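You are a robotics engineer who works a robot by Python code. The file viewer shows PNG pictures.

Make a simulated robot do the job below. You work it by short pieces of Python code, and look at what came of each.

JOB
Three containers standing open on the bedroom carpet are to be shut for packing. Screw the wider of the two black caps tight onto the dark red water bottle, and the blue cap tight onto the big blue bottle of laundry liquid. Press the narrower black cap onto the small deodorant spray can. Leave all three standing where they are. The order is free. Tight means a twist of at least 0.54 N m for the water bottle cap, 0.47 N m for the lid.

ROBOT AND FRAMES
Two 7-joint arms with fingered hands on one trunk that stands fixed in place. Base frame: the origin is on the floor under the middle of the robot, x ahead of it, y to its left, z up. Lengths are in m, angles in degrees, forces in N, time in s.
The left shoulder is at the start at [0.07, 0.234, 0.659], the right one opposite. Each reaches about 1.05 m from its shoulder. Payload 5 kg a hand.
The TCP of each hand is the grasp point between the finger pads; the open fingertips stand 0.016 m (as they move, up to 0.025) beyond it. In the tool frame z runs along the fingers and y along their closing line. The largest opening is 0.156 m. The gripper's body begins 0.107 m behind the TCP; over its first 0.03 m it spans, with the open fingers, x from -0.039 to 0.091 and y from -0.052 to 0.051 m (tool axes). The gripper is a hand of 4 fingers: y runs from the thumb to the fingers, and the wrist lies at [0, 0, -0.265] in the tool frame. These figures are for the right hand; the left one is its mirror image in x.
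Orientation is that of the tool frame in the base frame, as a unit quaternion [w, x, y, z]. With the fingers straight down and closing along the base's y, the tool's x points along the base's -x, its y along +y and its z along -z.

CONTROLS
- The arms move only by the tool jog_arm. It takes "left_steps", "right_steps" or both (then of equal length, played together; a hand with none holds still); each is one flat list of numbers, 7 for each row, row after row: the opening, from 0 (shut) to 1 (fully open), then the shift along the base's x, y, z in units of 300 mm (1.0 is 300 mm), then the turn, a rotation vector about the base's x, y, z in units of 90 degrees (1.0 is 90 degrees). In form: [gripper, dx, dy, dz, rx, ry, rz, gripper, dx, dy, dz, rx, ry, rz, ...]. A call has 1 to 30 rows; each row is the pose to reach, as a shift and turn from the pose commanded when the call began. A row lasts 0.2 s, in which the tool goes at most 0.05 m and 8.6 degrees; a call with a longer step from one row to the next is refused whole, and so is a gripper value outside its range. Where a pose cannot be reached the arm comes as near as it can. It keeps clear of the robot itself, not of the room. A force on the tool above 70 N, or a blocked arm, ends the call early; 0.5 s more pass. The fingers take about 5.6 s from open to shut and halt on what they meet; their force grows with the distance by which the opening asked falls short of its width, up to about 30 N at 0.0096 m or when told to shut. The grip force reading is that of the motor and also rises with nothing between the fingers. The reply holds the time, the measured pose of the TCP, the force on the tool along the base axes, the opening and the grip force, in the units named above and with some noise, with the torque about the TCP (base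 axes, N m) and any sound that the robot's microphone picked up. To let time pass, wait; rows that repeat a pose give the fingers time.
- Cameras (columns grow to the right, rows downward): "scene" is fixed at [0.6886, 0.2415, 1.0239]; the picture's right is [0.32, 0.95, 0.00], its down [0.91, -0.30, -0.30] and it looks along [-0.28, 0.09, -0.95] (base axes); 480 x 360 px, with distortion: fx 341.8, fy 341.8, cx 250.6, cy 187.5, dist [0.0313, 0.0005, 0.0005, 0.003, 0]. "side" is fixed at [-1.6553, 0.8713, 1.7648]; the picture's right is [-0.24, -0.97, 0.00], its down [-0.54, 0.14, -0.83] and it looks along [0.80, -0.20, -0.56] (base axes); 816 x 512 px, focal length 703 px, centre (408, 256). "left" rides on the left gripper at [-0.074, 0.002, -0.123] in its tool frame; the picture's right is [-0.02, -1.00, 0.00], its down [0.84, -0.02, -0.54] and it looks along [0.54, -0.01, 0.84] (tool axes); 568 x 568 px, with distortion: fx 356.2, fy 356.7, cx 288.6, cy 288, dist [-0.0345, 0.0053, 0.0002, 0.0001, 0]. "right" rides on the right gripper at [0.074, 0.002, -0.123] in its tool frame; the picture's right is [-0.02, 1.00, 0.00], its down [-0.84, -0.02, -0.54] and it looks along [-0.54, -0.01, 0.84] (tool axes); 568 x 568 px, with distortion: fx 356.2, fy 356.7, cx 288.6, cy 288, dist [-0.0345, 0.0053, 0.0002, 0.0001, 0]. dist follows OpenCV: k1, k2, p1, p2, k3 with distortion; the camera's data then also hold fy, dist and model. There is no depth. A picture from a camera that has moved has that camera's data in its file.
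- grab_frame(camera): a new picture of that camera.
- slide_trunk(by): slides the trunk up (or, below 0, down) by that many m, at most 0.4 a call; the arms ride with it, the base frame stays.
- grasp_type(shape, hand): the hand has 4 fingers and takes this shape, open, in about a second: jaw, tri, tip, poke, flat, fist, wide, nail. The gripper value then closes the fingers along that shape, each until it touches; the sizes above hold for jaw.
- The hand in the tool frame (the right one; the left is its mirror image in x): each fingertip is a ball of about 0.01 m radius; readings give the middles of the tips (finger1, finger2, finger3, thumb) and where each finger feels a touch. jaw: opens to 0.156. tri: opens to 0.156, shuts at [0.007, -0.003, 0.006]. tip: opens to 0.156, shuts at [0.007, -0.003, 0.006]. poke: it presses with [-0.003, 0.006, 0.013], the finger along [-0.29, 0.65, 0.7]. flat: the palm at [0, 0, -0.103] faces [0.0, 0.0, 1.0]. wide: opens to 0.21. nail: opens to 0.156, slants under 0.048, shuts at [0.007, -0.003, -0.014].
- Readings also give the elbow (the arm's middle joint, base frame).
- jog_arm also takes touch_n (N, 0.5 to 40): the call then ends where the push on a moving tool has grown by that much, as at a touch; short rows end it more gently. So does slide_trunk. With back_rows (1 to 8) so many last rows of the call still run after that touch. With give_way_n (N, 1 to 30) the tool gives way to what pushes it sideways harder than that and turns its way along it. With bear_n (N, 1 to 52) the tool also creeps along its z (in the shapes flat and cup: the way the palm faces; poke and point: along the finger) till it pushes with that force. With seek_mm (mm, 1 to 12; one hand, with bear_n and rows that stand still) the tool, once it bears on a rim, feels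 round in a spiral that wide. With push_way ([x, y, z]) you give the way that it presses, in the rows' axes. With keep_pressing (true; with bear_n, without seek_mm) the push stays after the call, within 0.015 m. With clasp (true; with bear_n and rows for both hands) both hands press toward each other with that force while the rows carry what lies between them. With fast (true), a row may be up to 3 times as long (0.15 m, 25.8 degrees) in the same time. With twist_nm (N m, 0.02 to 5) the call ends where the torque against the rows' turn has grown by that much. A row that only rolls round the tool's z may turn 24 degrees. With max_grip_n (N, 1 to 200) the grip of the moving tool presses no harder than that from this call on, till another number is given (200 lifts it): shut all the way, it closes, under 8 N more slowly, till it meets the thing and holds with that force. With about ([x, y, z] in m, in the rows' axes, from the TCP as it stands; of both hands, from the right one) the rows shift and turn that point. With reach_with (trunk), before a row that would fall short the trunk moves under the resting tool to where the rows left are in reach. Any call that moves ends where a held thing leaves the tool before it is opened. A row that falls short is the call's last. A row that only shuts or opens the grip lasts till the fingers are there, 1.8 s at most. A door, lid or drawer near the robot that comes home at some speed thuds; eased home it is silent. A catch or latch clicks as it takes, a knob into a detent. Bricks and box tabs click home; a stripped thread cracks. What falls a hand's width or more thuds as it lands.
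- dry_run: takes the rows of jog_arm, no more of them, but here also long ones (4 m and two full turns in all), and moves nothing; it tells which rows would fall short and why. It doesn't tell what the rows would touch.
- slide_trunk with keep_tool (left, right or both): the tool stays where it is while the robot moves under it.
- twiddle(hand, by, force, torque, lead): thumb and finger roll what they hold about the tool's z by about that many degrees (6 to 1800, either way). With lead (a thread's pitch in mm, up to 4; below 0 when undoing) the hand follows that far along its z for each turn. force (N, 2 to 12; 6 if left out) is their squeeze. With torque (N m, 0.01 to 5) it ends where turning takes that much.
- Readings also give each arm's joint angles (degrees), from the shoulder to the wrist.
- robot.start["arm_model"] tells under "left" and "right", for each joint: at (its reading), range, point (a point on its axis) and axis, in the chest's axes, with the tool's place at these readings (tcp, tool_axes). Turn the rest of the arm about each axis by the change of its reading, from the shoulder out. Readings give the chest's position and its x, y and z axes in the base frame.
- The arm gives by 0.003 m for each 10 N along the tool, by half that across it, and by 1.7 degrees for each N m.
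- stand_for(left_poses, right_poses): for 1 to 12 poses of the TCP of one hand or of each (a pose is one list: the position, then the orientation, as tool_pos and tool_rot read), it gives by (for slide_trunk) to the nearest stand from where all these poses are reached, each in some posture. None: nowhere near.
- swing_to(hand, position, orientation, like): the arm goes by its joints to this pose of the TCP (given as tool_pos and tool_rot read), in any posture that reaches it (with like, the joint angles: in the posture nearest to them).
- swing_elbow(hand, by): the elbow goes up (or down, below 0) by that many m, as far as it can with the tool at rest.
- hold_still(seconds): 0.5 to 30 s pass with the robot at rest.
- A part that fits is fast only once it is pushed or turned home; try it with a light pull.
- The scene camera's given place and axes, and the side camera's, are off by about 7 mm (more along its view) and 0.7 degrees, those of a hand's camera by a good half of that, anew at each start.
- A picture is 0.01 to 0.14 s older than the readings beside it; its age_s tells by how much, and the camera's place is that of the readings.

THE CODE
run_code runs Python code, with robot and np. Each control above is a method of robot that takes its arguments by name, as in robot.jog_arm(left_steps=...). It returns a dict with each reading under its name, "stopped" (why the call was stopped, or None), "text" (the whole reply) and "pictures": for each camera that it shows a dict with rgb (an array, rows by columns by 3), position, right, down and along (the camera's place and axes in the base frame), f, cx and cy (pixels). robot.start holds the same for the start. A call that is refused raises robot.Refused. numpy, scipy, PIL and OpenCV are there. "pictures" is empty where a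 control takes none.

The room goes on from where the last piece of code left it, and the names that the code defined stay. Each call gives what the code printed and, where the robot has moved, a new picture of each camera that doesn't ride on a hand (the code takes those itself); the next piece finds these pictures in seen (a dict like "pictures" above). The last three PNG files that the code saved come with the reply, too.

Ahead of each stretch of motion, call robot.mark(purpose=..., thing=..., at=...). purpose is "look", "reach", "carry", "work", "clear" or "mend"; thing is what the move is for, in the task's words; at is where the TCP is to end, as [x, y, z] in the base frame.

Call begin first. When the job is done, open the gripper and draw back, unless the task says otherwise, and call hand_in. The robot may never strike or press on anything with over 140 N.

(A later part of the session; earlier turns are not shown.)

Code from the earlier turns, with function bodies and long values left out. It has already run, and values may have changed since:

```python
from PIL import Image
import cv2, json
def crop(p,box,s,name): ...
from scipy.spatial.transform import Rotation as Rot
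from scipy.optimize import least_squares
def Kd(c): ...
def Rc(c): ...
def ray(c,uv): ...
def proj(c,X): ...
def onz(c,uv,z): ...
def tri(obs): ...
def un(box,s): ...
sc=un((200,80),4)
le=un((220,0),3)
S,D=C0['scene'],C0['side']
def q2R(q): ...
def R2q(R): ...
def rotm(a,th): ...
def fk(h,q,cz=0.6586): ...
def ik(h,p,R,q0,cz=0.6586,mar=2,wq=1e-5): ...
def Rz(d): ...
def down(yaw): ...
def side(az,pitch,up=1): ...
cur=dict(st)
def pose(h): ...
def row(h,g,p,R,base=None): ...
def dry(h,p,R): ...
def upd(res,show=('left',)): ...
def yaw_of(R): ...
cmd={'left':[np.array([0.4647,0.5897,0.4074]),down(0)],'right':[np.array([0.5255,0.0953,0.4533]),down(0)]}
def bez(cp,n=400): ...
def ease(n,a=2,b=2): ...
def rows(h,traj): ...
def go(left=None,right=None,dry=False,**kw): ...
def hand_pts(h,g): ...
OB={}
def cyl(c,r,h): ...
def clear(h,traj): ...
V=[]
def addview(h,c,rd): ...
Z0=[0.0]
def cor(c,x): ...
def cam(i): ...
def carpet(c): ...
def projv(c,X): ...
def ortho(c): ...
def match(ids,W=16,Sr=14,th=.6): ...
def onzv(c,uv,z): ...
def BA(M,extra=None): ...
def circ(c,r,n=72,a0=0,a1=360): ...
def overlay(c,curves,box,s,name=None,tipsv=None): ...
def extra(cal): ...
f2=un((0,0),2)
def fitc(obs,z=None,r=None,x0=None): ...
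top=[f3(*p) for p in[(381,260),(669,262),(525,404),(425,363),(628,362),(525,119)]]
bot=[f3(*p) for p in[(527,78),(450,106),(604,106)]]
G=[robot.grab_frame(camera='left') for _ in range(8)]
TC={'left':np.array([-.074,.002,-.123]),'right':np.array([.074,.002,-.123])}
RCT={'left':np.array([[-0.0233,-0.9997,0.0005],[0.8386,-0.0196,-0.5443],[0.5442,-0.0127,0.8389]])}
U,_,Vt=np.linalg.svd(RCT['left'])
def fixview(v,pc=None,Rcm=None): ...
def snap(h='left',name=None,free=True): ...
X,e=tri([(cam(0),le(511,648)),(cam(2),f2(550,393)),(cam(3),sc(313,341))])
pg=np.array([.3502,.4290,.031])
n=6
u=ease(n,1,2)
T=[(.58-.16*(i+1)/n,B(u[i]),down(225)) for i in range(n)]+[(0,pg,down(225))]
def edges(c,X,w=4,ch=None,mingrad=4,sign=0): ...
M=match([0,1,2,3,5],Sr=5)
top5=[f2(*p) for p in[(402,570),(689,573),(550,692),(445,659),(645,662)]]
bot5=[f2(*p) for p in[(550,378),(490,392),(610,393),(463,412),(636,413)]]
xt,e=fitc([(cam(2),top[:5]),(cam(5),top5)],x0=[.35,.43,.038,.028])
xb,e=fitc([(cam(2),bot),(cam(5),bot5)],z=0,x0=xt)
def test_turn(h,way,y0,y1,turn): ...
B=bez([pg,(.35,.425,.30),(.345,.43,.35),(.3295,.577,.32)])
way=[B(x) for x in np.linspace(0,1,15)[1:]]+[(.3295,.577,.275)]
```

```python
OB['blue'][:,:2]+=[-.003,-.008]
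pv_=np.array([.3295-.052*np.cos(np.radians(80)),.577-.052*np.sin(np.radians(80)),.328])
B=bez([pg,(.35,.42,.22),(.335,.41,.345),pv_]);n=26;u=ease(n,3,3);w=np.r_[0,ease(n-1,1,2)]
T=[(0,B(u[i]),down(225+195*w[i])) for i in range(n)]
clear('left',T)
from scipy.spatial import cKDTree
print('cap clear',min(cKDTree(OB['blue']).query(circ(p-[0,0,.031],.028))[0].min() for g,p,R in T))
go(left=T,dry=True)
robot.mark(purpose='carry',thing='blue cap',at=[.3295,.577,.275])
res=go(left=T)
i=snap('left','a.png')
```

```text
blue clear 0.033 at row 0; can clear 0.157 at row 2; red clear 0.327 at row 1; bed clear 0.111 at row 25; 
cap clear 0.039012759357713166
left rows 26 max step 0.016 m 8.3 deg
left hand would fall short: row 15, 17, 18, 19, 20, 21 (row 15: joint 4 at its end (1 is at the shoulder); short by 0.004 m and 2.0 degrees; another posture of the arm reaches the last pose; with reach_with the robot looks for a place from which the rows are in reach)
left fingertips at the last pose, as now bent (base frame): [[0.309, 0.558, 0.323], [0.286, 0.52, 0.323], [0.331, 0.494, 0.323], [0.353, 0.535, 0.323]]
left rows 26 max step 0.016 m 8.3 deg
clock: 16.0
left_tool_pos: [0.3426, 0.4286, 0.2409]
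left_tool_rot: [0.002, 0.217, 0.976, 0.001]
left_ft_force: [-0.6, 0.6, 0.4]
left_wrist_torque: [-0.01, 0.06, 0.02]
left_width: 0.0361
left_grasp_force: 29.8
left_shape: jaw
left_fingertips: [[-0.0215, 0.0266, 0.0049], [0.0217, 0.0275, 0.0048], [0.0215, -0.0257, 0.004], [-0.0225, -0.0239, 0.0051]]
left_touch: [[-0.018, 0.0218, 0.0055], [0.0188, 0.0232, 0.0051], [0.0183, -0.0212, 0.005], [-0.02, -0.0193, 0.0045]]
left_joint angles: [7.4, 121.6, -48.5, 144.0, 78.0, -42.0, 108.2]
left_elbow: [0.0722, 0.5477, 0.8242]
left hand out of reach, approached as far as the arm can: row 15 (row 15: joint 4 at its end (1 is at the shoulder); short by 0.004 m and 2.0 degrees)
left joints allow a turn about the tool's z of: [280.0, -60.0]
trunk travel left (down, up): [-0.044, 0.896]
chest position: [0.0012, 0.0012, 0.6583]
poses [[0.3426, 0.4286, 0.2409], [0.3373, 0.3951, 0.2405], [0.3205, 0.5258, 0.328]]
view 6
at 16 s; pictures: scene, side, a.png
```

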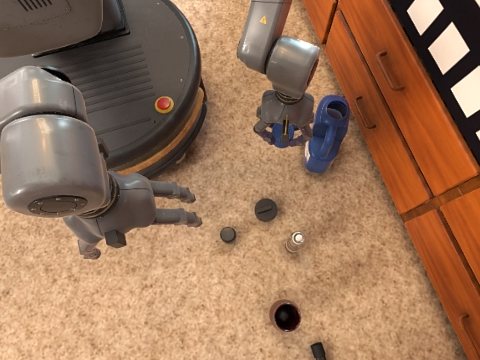

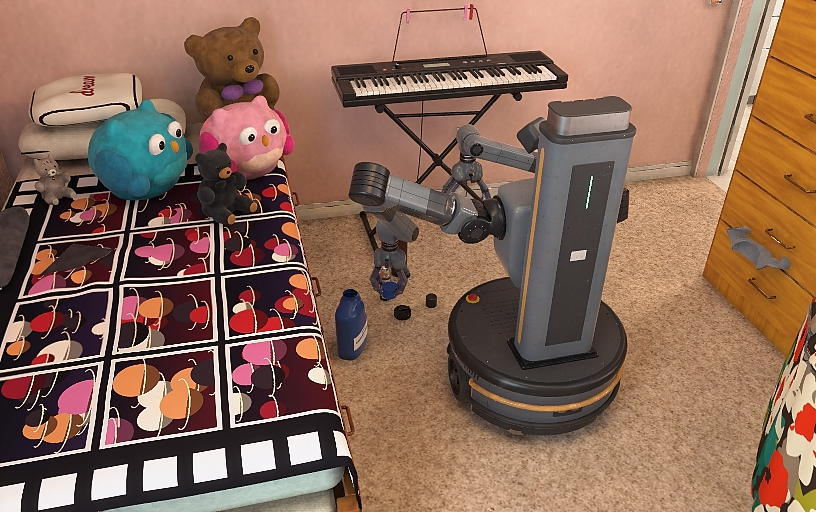

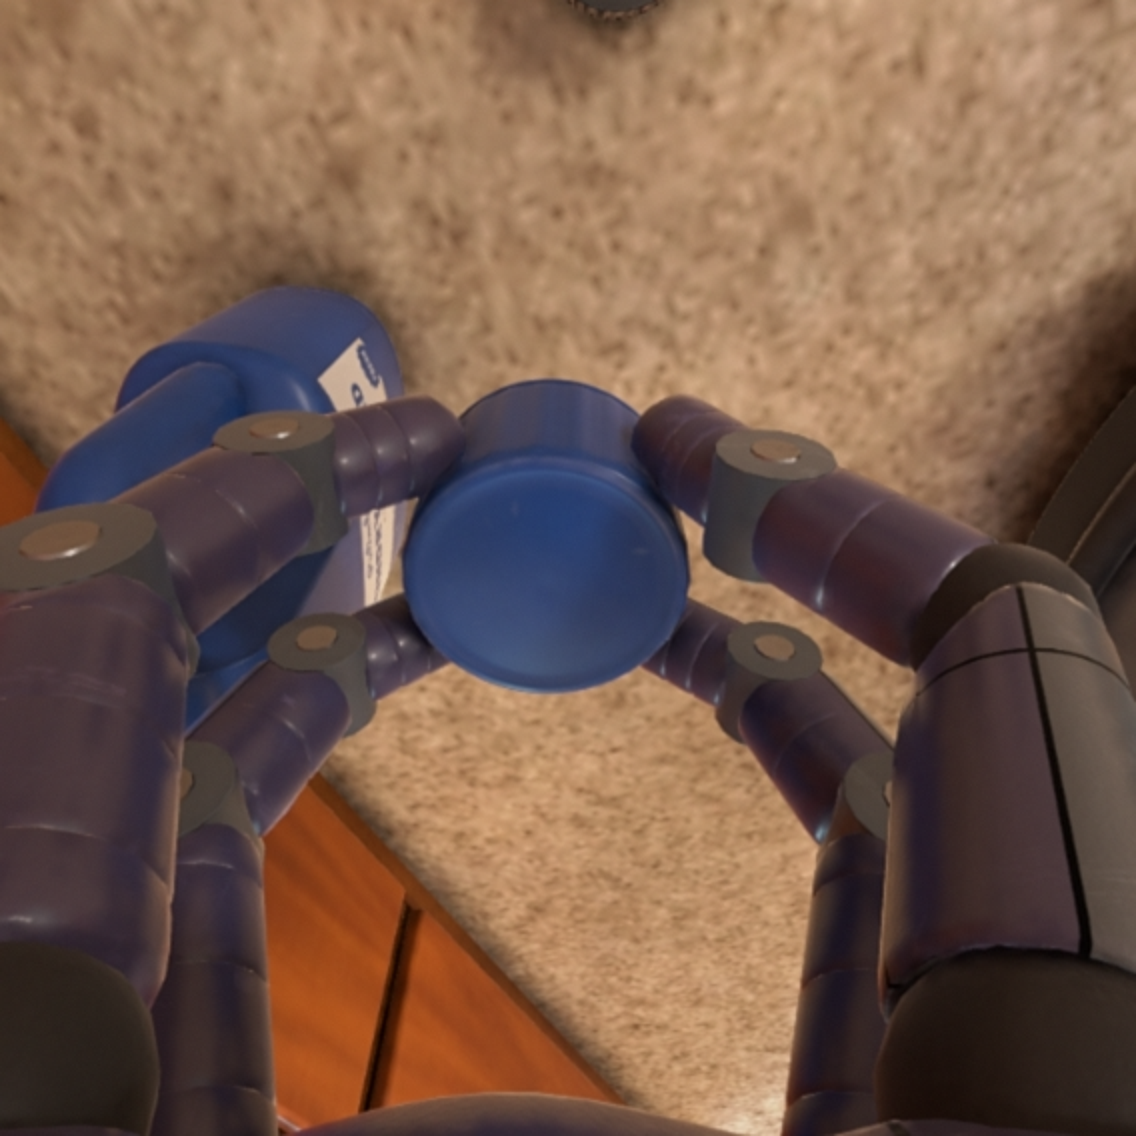

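```python
V.pop();cmd['left']=list(pose('left'));i=snap('left',free=False)
def go(left=None,right=None,dry=False,**kw):
    a={}
    if left: a['left_steps']=rows('left',left)
    if right: a['right_steps']=rows('right',right)
    t=robot.dry_run(**a)['text']
    if dry: print('\n'.join(x[:260] for x in t.split('\n') if 'fingertips at' not in x));return 'fall short' not in t
    assert 'fall short' not in t,t
    res=robot.jog_arm(**a,**kw)
    upd(res,tuple(h for h,t in(('left',left),('right',right)) if t));print('stopped:',res['stopped'])
    for h,t in(('left',left),('right',right)):
        if t:
            cmd[h]=[np.array(t[-1][1]),t[-1][2]] if not(res['stopped'] or 'bear_n' in kw or 'about' in kw or 'out of reach' in res['text']) else list(pose(h))
    return res
y0=yaw_of(cmd['left'][1])%360;print(y0)
for ye in (405,420):
    B=bez([cmd['left'][0],(.365,.445,.29),(.36,.47,.335),pv_]);n=13;u=ease(n,1,3);w=ease(n,1,2)
    T=[(0,B(u[i]),down(y0+(ye-y0)*w[i])) for i in range(n)]
    clear('left',T);print('cap clear',min(cKDTree(OB['blue']).query(circ(p-[0,0,.031],.028))[0].min() for g,p,R in T))
    go(left=T+[(0,np.array([.3295,.577,.275]),down(ye-30*k)) for k in range(13)],dry=True)
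```

```text
poses [[0.3426, 0.4286, 0.2409], [0.3436, 0.4272, 0.2405]]
view 6
334.929672780314
blue clear 0.044 at row 12; can clear 0.205 at row 0; red clear 0.339 at row 0; bed clear 0.115 at row 12; 
cap clear 0.039012759357713166
left rows 26 max step 0.074 m 30.0 deg
left hand would fall short: row 25, 26 (row 25: joint 7 at its end (1 is at the shoulder); short by 0.0 m and 11.0 degrees; another posture of the arm reaches the last pose; with reach_with the robot looks for a place from which the rows are in reach)
blue clear 0.044 at row 12; can clear 0.205 at row 0; red clear 0.339 at row 0; bed clear 0.111 at row 12; 
cap clear 0.039012759357713166
left rows 26 max step 0.074 m 30.0 deg
left hand would fall short: row 26 (row 26: joint 7 at its end (1 is at the shoulder); short by 0.0 m and 26.0 degrees; another posture of the arm reaches the last pose; with reach_with the robot looks for a place from which the rows are in reach)
at 16 s; pictures: scene, side
```

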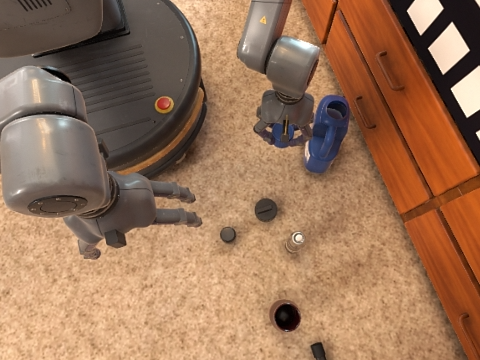

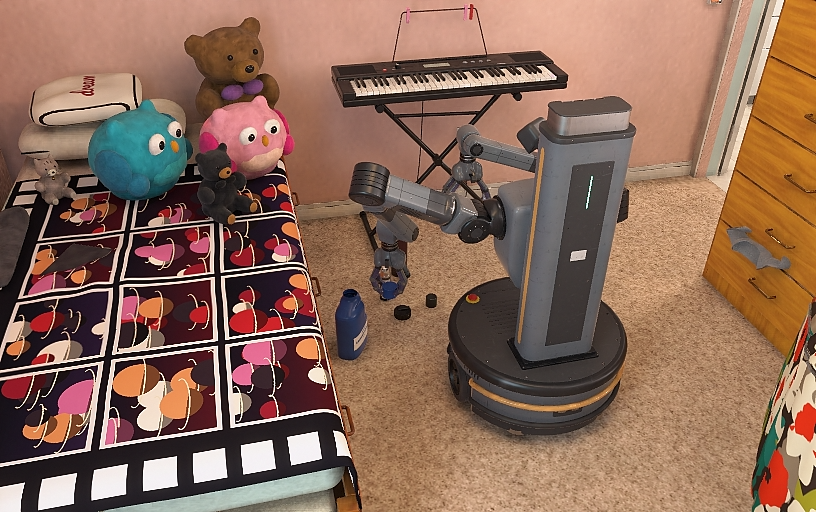

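```python
res=go(left=T)
i=snap('left','a.png')
```

```text
left rows 13 max step 0.014 m 7.4 deg
clock: 19.1
left_tool_pos: [0.3203, 0.5256, 0.3274]
left_tool_rot: [-0.001, -0.5, 0.866, 0.0]
left_ft_force: [-0.5, -0.2, 0.6]
left_wrist_torque: [0.03, -0.02, 0.02]
left_width: 0.0364
left_grasp_force: 30.2
left_shape: jaw
left_fingertips: [[-0.0225, 0.0255, 0.0052], [0.0217, 0.0275, 0.0048], [0.0215, -0.0257, 0.004], [-0.0236, -0.0252, 0.0051]]
left_touch: [[-0.017, 0.0226, 0.0053], [0.0193, 0.0233, 0.0048], [0.0177, -0.0204, 0.0051], [-0.0184, -0.019, 0.0055]]
left_joint angles: [19.7, 137.1, -52.8, 139.9, 107.8, -43.7, 162.0]
left_elbow: [0.0071, 0.4908, 0.8909]
left joints allow a turn about the tool's z of: [330.0, -20.0]
trunk travel left (down, up): [-0.044, 0.896]
chest position: [0.0011, 0.0014, 0.6584]
stopped: None
poses [[0.3203, 0.5256, 0.3274], [0.3206, 0.5249, 0.3271], [0.3205, 0.5258, 0.328]]
view 7
at 19 s; pictures: scene, side, a.png
```

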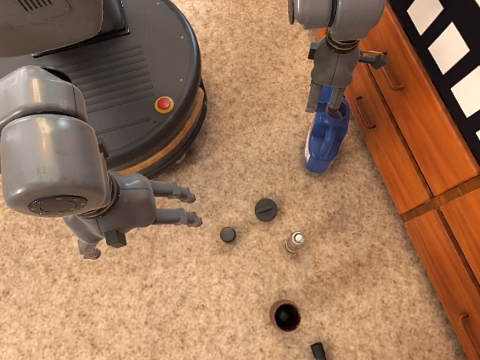

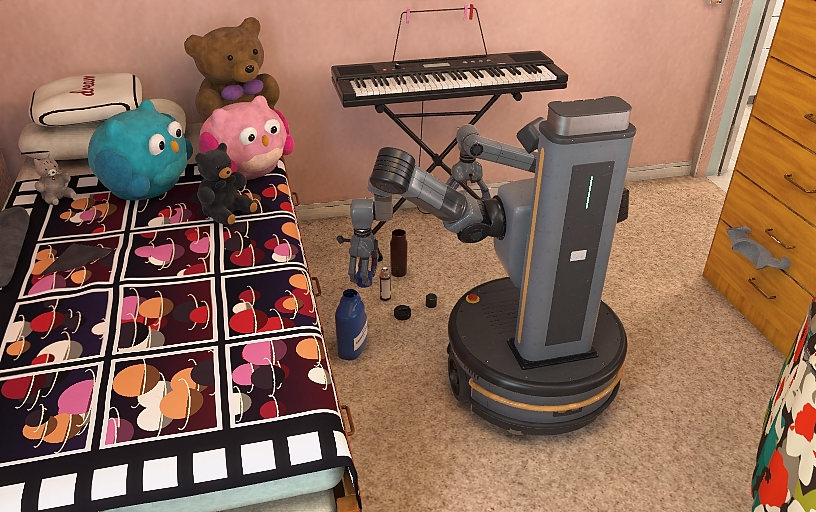

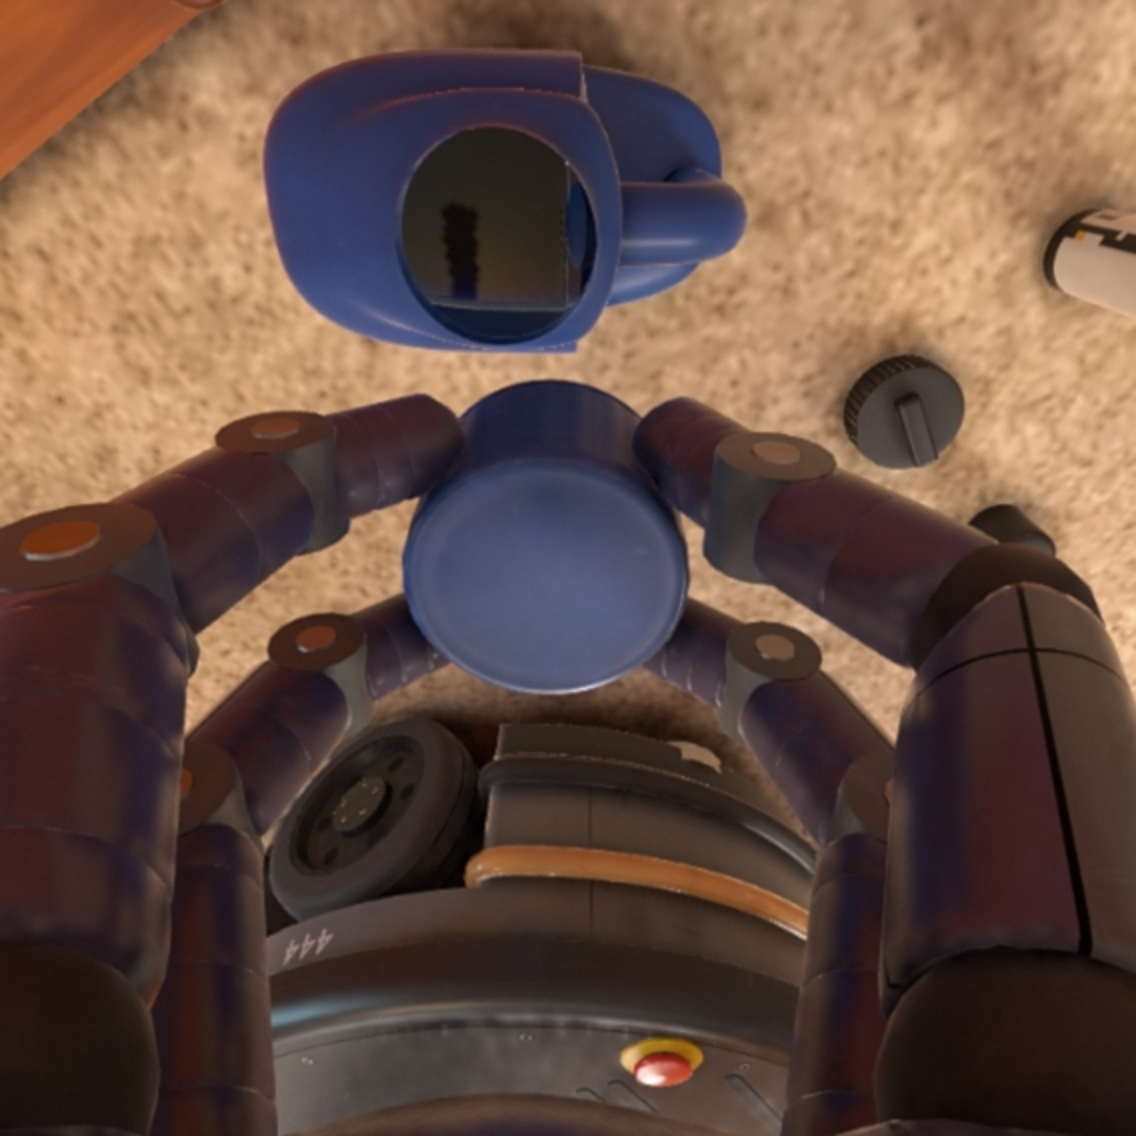

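```python
M=match([0,1,2,3,5,6,7],Sr=5);BA(M,extra)
m7=[f2(*p) for p in[(402,215),(596,235),(490,127),(505,344),(425,155),(565,160),(430,305),(570,312)]]
m0=[le(*p) for p in[(139,935),(294,945),(215,879),(215,1001)]]
x,e=fitc([(cam(7),m7),(cam(0),m0)],x0=[.33,.577,.25,.025]);print(x,e)
for it in range(2):
    ob=[(cam(i),edges(cam(i),circ(x,x[3]),w=2)) for i in(7,0,3)]
    x,e=fitc(ob,x0=x);print(x,e,[fitc([o],z=x[2],x0=x) for o in ob])
BM=x.copy()
a=overlay(cam(7),[circ(x,x[3])],(180,50,320,190),5);b=overlay(cam(0),[circ(x,x[3])],(258,278,328,348),10)
Image.fromarray(np.hstack([a,b])).save('a.png')
# the cap in the hand
v=V[7];c=cam(7)
def toolcam(i):
    v=V[i];c=dict(cam(i));F=np.diag([-1,1,-1.])@v['R'].T   # tool frame, turned so that z is up and the camera is on +x
    c['position']=F@(c['position']-v['p'])
    for k in('right','down','along'): c[k]=F@c[k]
    return c
tc=toolcam(7)
eb=edges(tc,circ([0,.001,-.030],.028,20,-38,38),w=3);et=edges(tc,circ([0,.001,.010],.028,40,85,275),w=3)
print('bottom',fitc([(tc,eb)],z=-.0303,r=.028,x0=[0,0,0,.028]),'top',fitc([(tc,et)],r=.028,x0=[0,0,.01,.028]))
```

```text
[(0, 1, 18), (0, 2, 43), (0, 3, 120), (0, 5, 32), (0, 6, 44), (0, 7, 39), (1, 3, 120), (1, 7, 21), (2, 3, 115), (2, 5, 41), (2, 6, 15), (2, 7, 10), (3, 5, 42), (3, 6, 94), (3, 7, 54), (5, 6, 7), (5, 7, 8), (6, 7, 22)]
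(0, 1) 0.08 (0, 2) 0.09 (0, 3) 0.12 (0, 5) 0.10 (0, 6) 0.10 (0, 7) 0.14 (1, 3) 0.08 (1, 7) 0.19 (2, 3) 0.12 (2, 5) 0.08 (2, 6) 0.20 (2, 7) 0.19 (3, 5) 0.11 (3, 6) 0.16 (3, 7) 0.19 (5, 6) 0.20 (5, 7) 0.22 (6, 7) 0.16 
left [ 0.0044 -0.0007 -0.0044 -0.0006 -0.0071  0.0011] +- [0.0004 0.0003 0.0007 0.0006 0.0016 0.0023]
right [ 0.      0.0007 -0.0003 -0.0015 -0.001  -0.0081] +- [0.0011 0.0014 0.0011 0.0018 0.002  0.0025]
scene [-0.0015  0.0031 -0.0008  0.0029  0.0097  0.0077] +- [0.0016 0.0011 0.0015 0.0009 0.0014 0.0025]
floor 0.0006519094931560609 0.0007475394930078465
[0.3312 0.5768 0.2538 0.0253] 0.38
[0.3306 0.5766 0.2539 0.0255] 0.79 [(array([0.331 , 0.5765, 0.2539, 0.0254]), 0.41), (array([0.3307, 0.5769, 0.2539, 0.0256]), 0.65), (array([0.3299, 0.5762, 0.2539, 0.0253]), 0.92)]
[0.3304 0.5766 0.2537 0.0256] 0.82 [(array([0.3303, 0.5765, 0.2537, 0.0258]), 0.37), (array([0.3306, 0.5769, 0.2537, 0.0256]), 0.7), (array([0.3298, 0.5764, 0.2537, 0.0253]), 1.06)]
bottom (array([-0.0002,  0.0011, -0.0303,  0.028 ]), 0.17) top (array([-0.0006,  0.0011,  0.01  ,  0.028 ]), 0.51)
at 19 s; pictures: a.png
```

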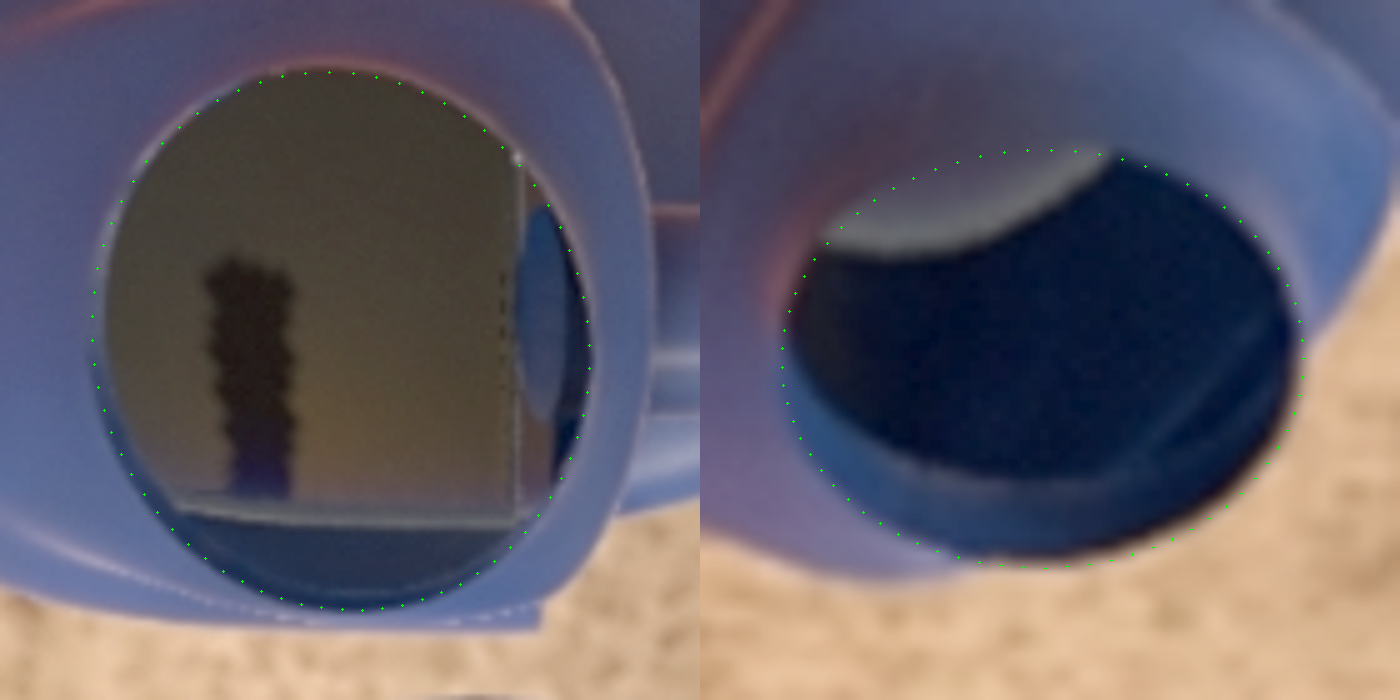

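```python
off=np.array([.0003,.0011,0])
def tcp_for(cxy,z,yaw): return np.array([cxy[0],cxy[1],z])-down(yaw)@off
p1=tcp_for(BM,.291,420)
B=bez([cmd['left'][0],p1+[0,0,.034],p1]);n=7;u=ease(n,1,3)
res=go(left=[(0,B(u[i]),down(420)) for i in range(n)])
i1=snap('left')
res=go(left=[(0,p1-[0,0,.003*(k+1)],down(420)) for k in range(11)],touch_n=4)
i2=snap('left',free=False)
Image.fromarray(np.hstack([overlay(cam(i),[circ(BM,BM[3])],(170,100,390,370),3) for i in(i1,i2)])).save('a.png')
```

```text
left rows 7 max step 0.014 m 0.0 deg
clock: 20.9
left_tool_pos: [0.3359, 0.578, 0.3116]
left_tool_rot: [0.007, -0.497, 0.868, 0.009]
left_ft_force: [-1.4, -5.4, 48.4]
left_wrist_torque: [0.37, 0.2, 0.0]
left_width: 0.037
left_grasp_force: 30.2
left_shape: jaw
left_fingertips: [[-0.0214, 0.0263, 0.0036], [0.0217, 0.0275, 0.0048], [0.0215, -0.0257, 0.004], [-0.0236, -0.0252, 0.0051]]
left_touch: [[-0.0176, 0.0224, 0.0047], [0.0187, 0.0211, 0.0054], [0.019, -0.0221, 0.0046], [-0.0201, -0.0195, 0.0053]]
left_joint angles: [17.4, 131.8, -54.1, 131.3, 106.4, -43.8, 157.8]
left_elbow: [0.0237, 0.5124, 0.8702]
left joints allow a turn about the tool's z of: [330.0, -30.0]
trunk travel left (down, up): [-0.044, 0.896]
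chest position: [-0.0007, -0.0018, 0.6583]
stopped: None
poses [[0.3359, 0.578, 0.3116], [0.336, 0.5763, 0.3126], [0.3315, 0.5763, 0.291]]
view 8
left rows 11 max step 0.003 m 0.0 deg
clock: 21.9
left_tool_pos: [0.336, 0.5801, 0.3113]
left_tool_rot: [0.003, -0.497, 0.868, 0.009]
left_ft_force: [-1.9, -2.9, 10.1]
left_wrist_torque: [-0.1, 0.39, 0.02]
left_width: 0.0363
left_grasp_force: 29.8
left_shape: jaw
left_fingertips: [[-0.0226, 0.0254, 0.0041], [0.0217, 0.0275, 0.0048], [0.0215, -0.0257, 0.004], [-0.0229, -0.0241, 0.0054]]
left_touch: [[-0.018, 0.0219, 0.0051], [0.0187, 0.0218, 0.0052], [0.0173, -0.0217, 0.0044], [-0.0201, -0.0205, 0.0054]]
left_joint angles: [17.7, 132.0, -53.8, 131.2, 107.1, -44.7, 157.4]
left_elbow: [0.0206, 0.5124, 0.8686]
left joints allow a turn about the tool's z of: [330.0, -30.0]
trunk travel left (down, up): [-0.044, 0.896]
chest position: [-0.0002, 0.0003, 0.6583]
stopped in row 2 (left hand): the force on the tool changed by as much as was asked; the commanded pose now lies on the row's line, as far along as the tool got
stopped: stopped in row 2 (left hand): the force on the tool changed by as much as was asked; the commanded pose now lies on the row's line, as far along as the tool got
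poses [[0.336, 0.5801, 0.3113], [0.3351, 0.579, 0.3118]]
view 9
at 22 s; pictures: scene, side, a.png
```

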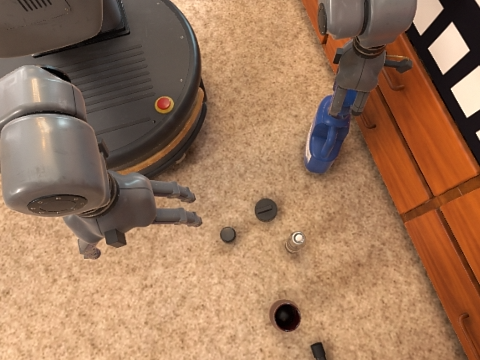

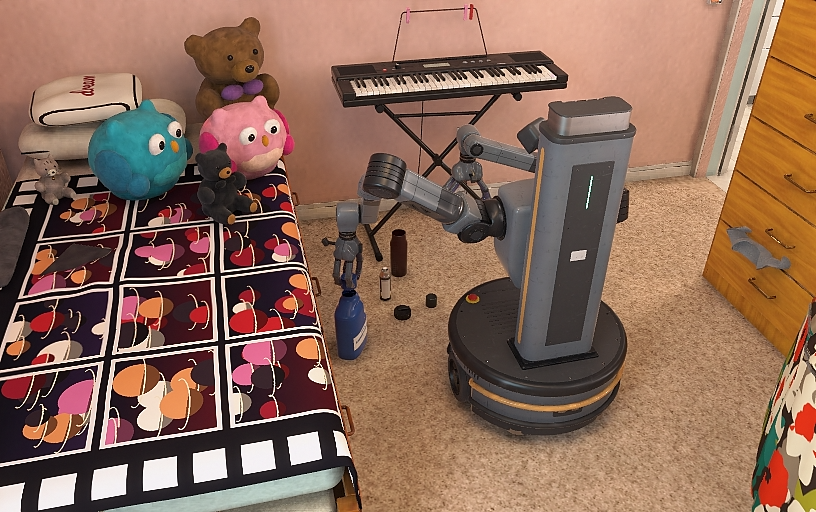

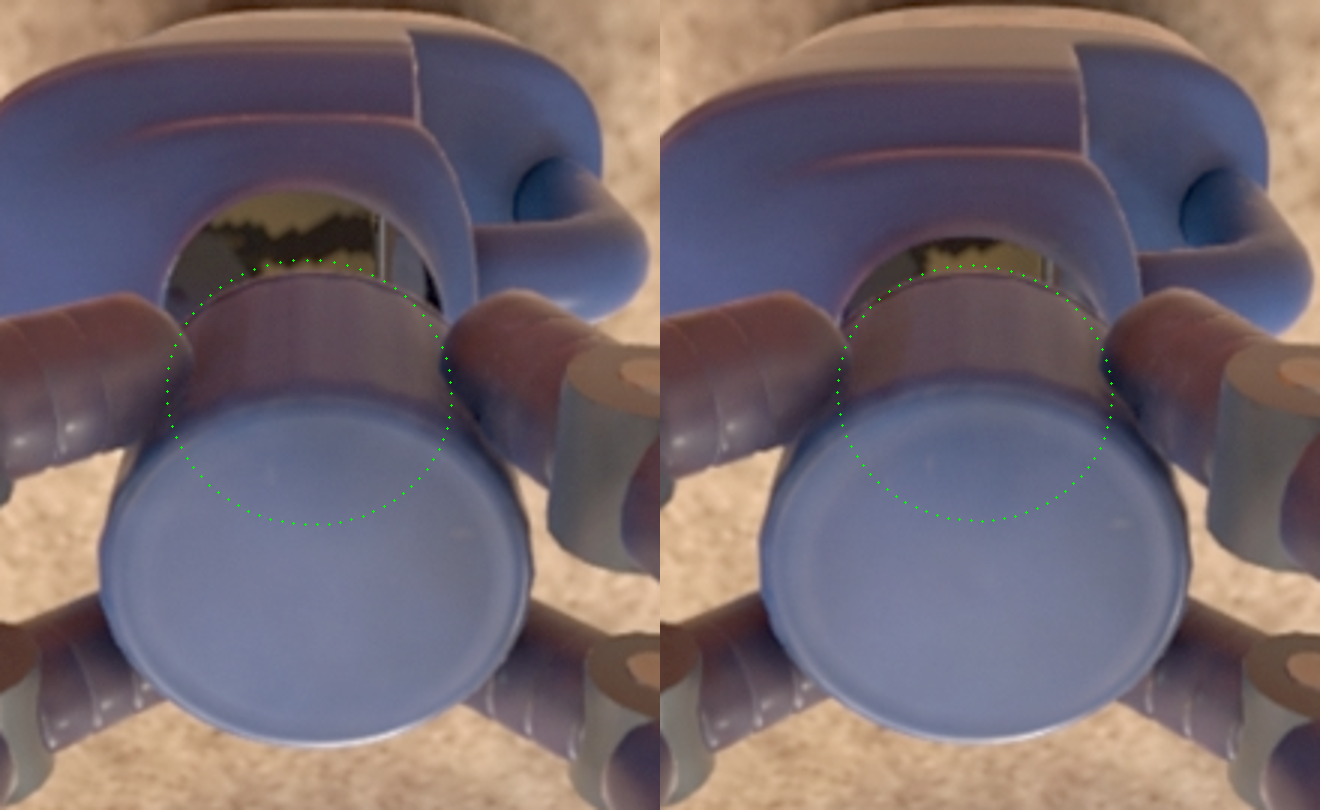

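```python
a=overlay(seen['side'],[],(310,230,400,370),7);b=overlay(D,[],(310,230,400,370),7)
Image.fromarray(np.hstack([a,b])).save('a.png')
a=overlay(seen['scene'],[],(290,40,420,185),5);b=overlay(S,[],(290,40,420,185),5)
Image.fromarray(np.hstack([a,b])).save('b.png')
i=snap('left','c.png',free=False)
```

```text
poses [[0.336, 0.5801, 0.3113], [0.3351, 0.579, 0.3118]]
view 10
at 22 s; pictures: a.png, b.png, c.png
```

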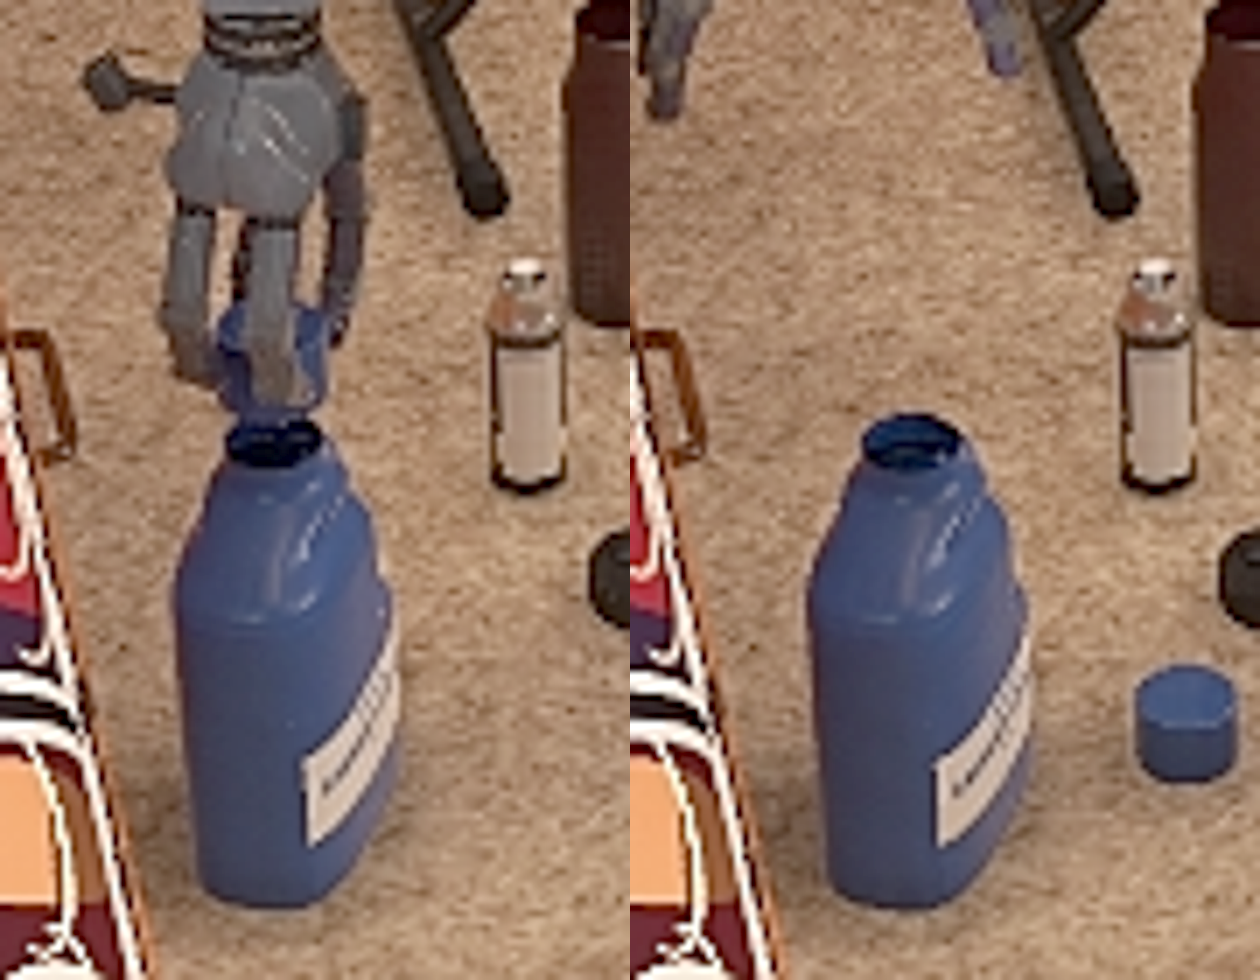

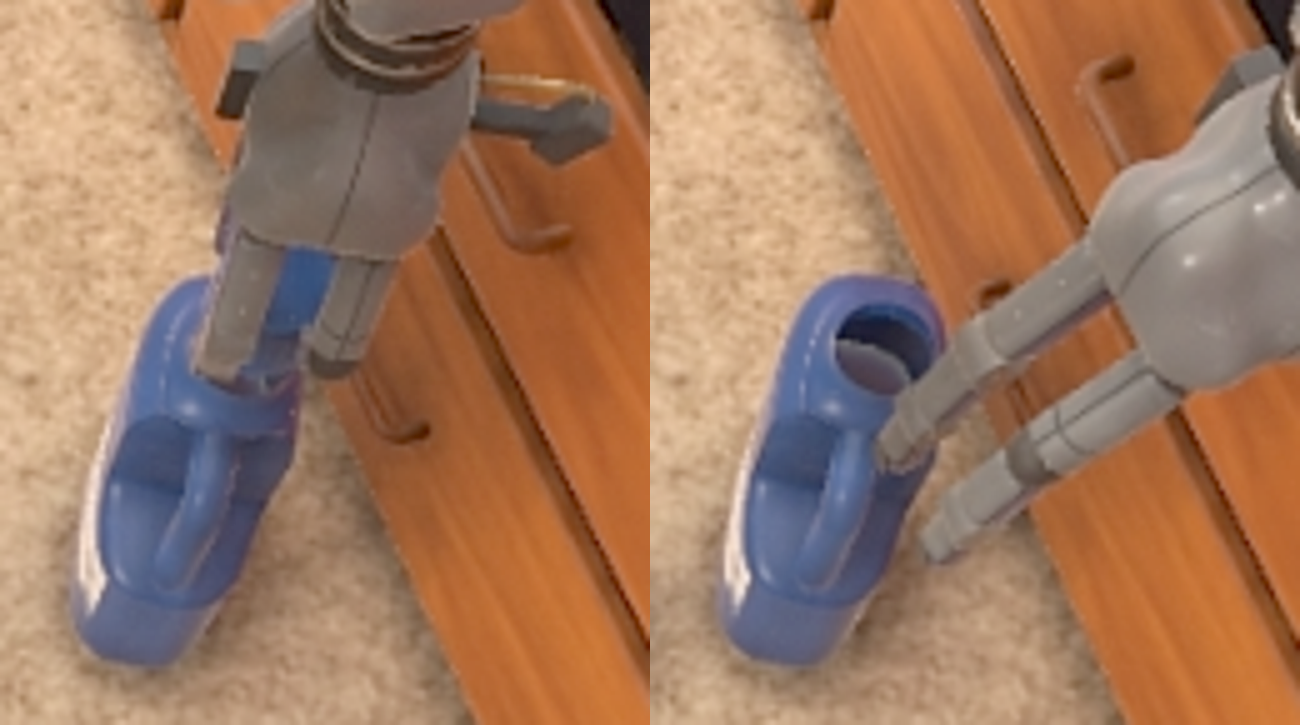

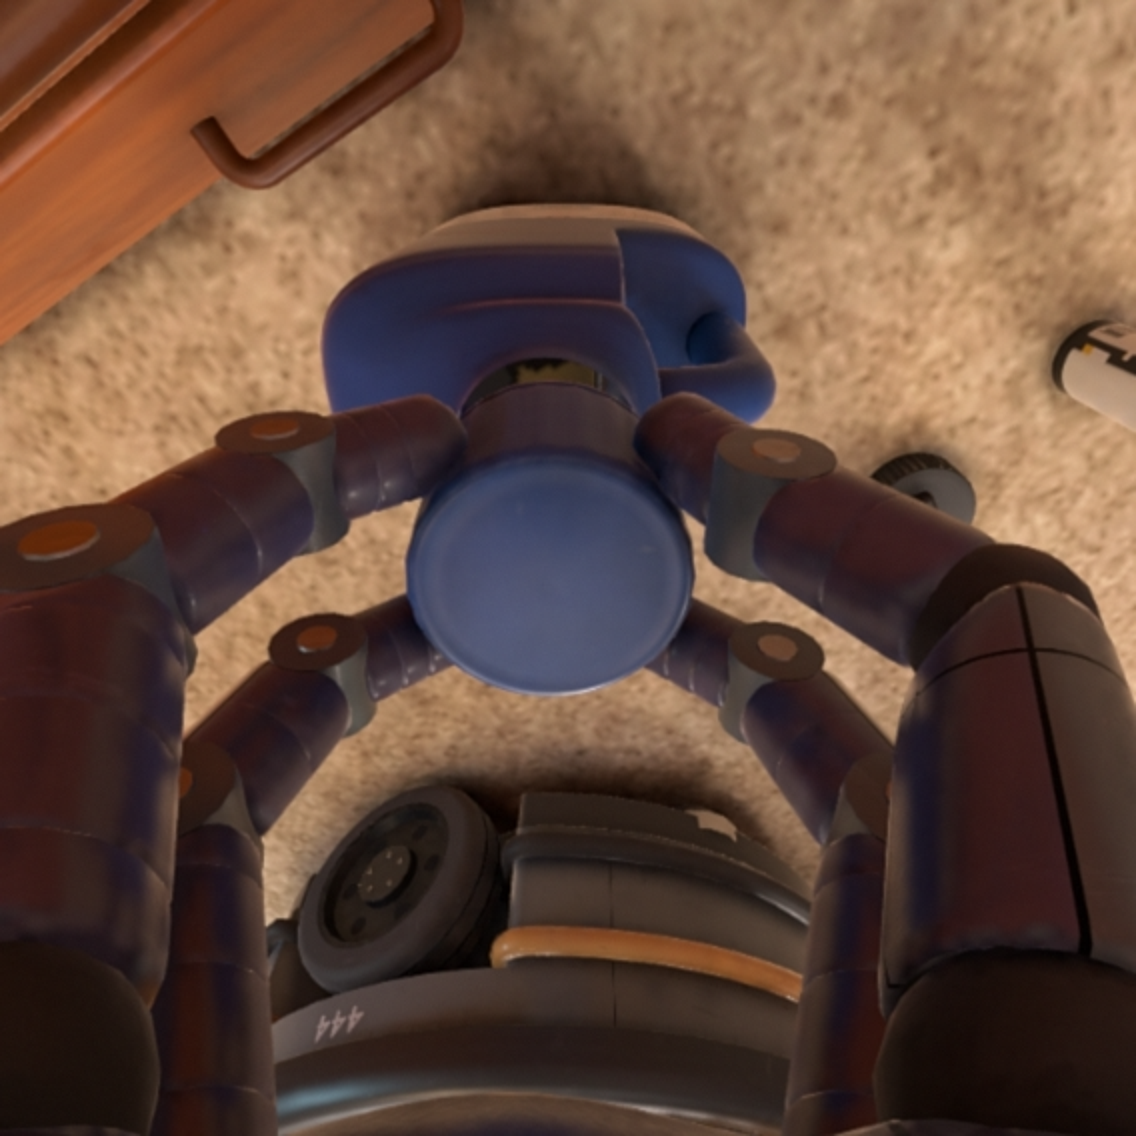

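```python
cmd['left']=[np.array([p1[0],p1[1],.309]),down(420)]
robot.mark(purpose='mend',thing='blue cap',at=[float(p1[0]),float(p1[1]),.322])
res=go(left=[(0,np.array([p1[0],p1[1],z]),down(420)) for z in(.312,.316,.320,.322)])
i=snap('left')
overlay(cam(i),[circ(BM,BM[3])],(170,100,390,370),4,'a.png');
```

```text
left rows 4 max step 0.004 m 0.0 deg
clock: 23.1
left_tool_pos: [0.3359, 0.5798, 0.32]
left_tool_rot: [0.008, -0.497, 0.868, 0.008]
left_ft_force: [0.6, -0.5, 0.0]
left_wrist_torque: [0.03, -0.01, -0.04]
left_width: 0.0361
left_grasp_force: 30.0
left_shape: jaw
left_fingertips: [[-0.0226, 0.0254, 0.0041], [0.0217, 0.0275, 0.0048], [0.0215, -0.0257, 0.004], [-0.0229, -0.0252, 0.005]]
left_touch: [[-0.0188, 0.022, 0.0048], [0.0192, 0.0218, 0.0046], [0.0176, -0.0211, 0.0052], [-0.0194, -0.0196, 0.0049]]
left_joint angles: [18.9, 133.2, -53.8, 131.8, 107.9, -45.0, 156.9]
left_elbow: [0.0178, 0.5107, 0.8725]
left joints allow a turn about the tool's z of: [330.0, -30.0]
trunk travel left (down, up): [-0.044, 0.896]
chest position: [-0.0004, 0.0003, 0.6578]
stopped: None
poses [[0.3359, 0.5798, 0.32], [0.3372, 0.5776, 0.3231], [0.3315, 0.5763, 0.322]]
view 11
at 23 s; pictures: scene, side, a.png
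```

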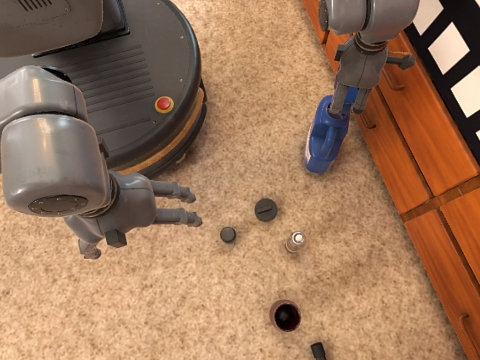

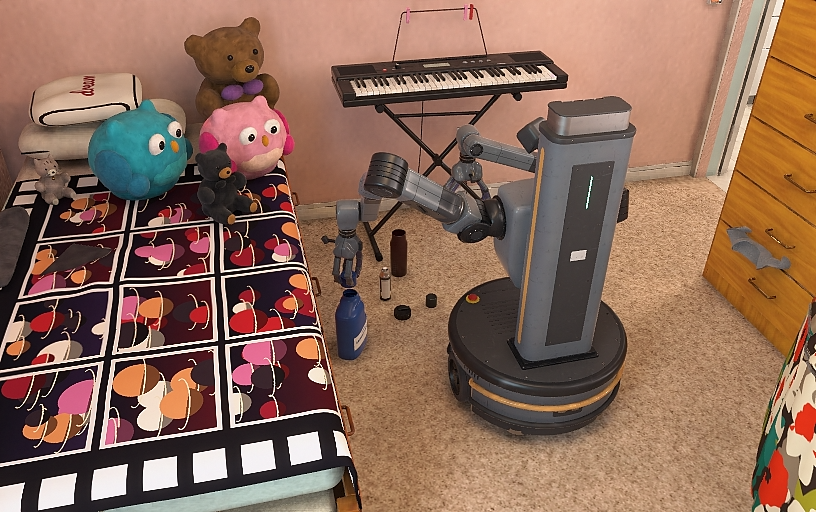

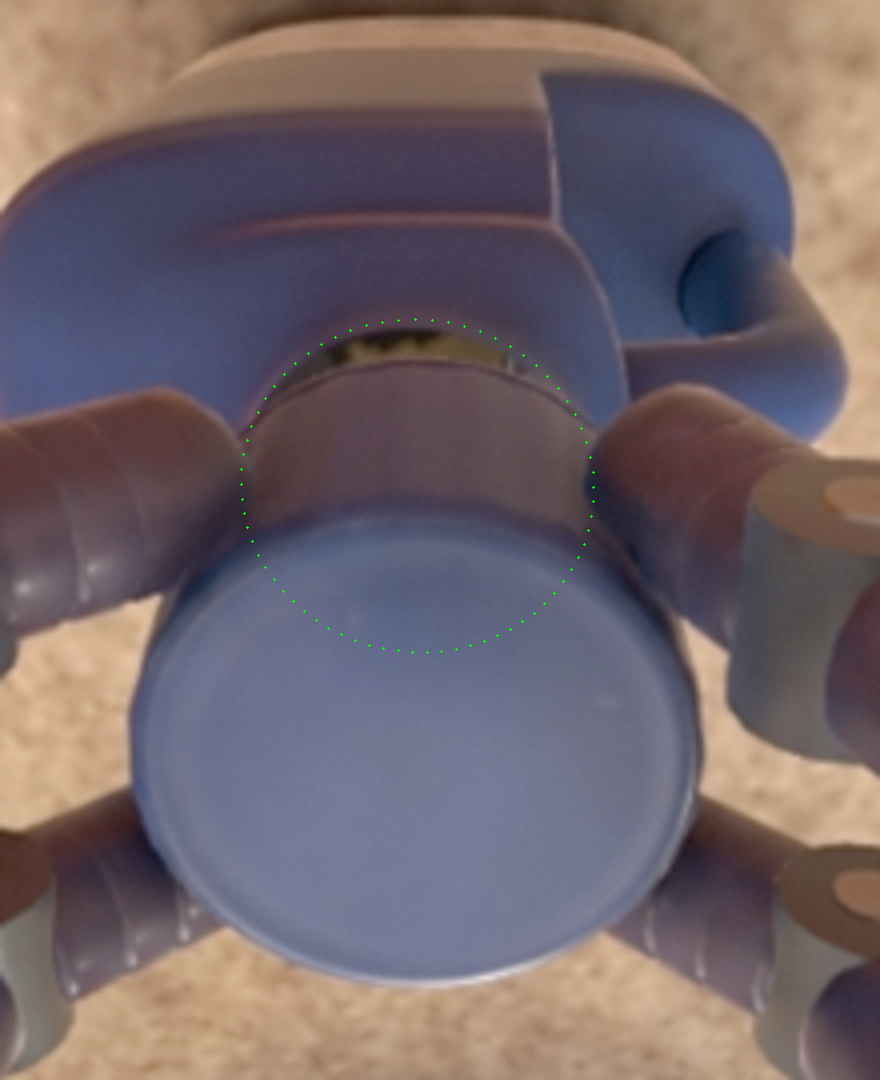

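```python
V.pop();i=snap('left',free=False)
print(seen['scene']['position'],seen['scene']['along'],cur['chest axes'])
def locate(i,refs=(0,3,7),sp=.001,sr=.002):
    Ms=[m for m in match(sorted(list(refs)+[i]),Sr=9) if m[1]==i]
    Xs=np.vstack([onzv(cam(a),ua,Z0[0]) for a,b,ua,ub in Ms]);us=np.vstack([m[3] for m in Ms]);c=cam(i);v=V[i]
    def mv(c,x):
        Q=Rot.from_rotvec(x[3:]).as_matrix();d=dict(c);d['position']=v['p']+x[:3]+Q@(c['position']-v['p'])
        for k in('right','down','along'):d[k]=Q@c[k]
        return d
    s=least_squares(lambda x:np.r_[(onzv(mv(c,x),us,Z0[0])-Xs)[:,:2].ravel()/.0008,x/np.array([sp]*3+[sr]*3)],np.zeros(6),loss='soft_l1',x_scale=.001)
    print('shift',s.x[:3],'turn',np.degrees(s.x[3:]),'res',np.median(abs(s.fun))*.8)
    v['c']=mv(v['c'],s.x);v['p']=v['p']+s.x[:3];v['R']=Rot.from_rotvec(s.x[3:]).as_matrix()@v['R']
    print('p',v['p'],'z axis',v['R'][:,2],'yaw',yaw_of(v['R']))
locate(i)
c=cam(i)
em=edges(c,circ(BM,BM[3],20,60-40,60+40),w=3);print('mouth',fitc([(c,em)],z=BM[2],r=BM[3],x0=BM))
tc=toolcam(i)
eb=edges(tc,circ([0,.001,-.030],.028,20,-38,38),w=2);et=edges(tc,circ([0,.001,.010],.028,40,85,275),w=3)
print('bottom',fitc([(tc,eb)],z=-.0303,r=.028,x0=[0,0,0,.028]),'top',fitc([(tc,et)],r=.028,x0=[0,0,.01,.028]))
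overlay(c,[circ(BM,BM[3])],(170,100,390,370),4,'a.png');
a=overlay(seen['scene'],[],(290,80,370,185),7);b=overlay(S,[],(290,80,370,185),7)
Image.fromarray(np.hstack([a,np.clip(128+2*(a.astype(int)-b),0,255).astype(np.uint8)])).save('b.png')
```

```text
poses [[0.3359, 0.5798, 0.32], [0.3373, 0.5786, 0.3225]]
view 11
[0.6886 0.2415 1.0239] [-0.285   0.0946 -0.9538] [[1.0, -0.0001, -0.0001], [0.0001, 1.0, -0.0003], [0.0001, 0.0003, 1.0]]
[(0, 3, 120), (0, 7, 41), (0, 11, 60), (3, 7, 54), (3, 11, 69), (7, 11, 43)]
shift [ 0.0001 -0.0003 -0.    ] turn [-0.0069 -0.0698  0.0629] res 0.1313524952344658
p [0.3367 0.5789 0.3212] z axis [ 0.0067  0.0213 -0.9998] yaw 59.68059025657184
mouth (array([0.3299, 0.5778, 0.2537, 0.0256]), 0.71)
bottom (array([-0.0002,  0.0009, -0.0303,  0.028 ]), 0.55) top (array([0.0016, 0.0008, 0.0116, 0.028 ]), 0.44)
at 23 s; pictures: a.png, b.png
```

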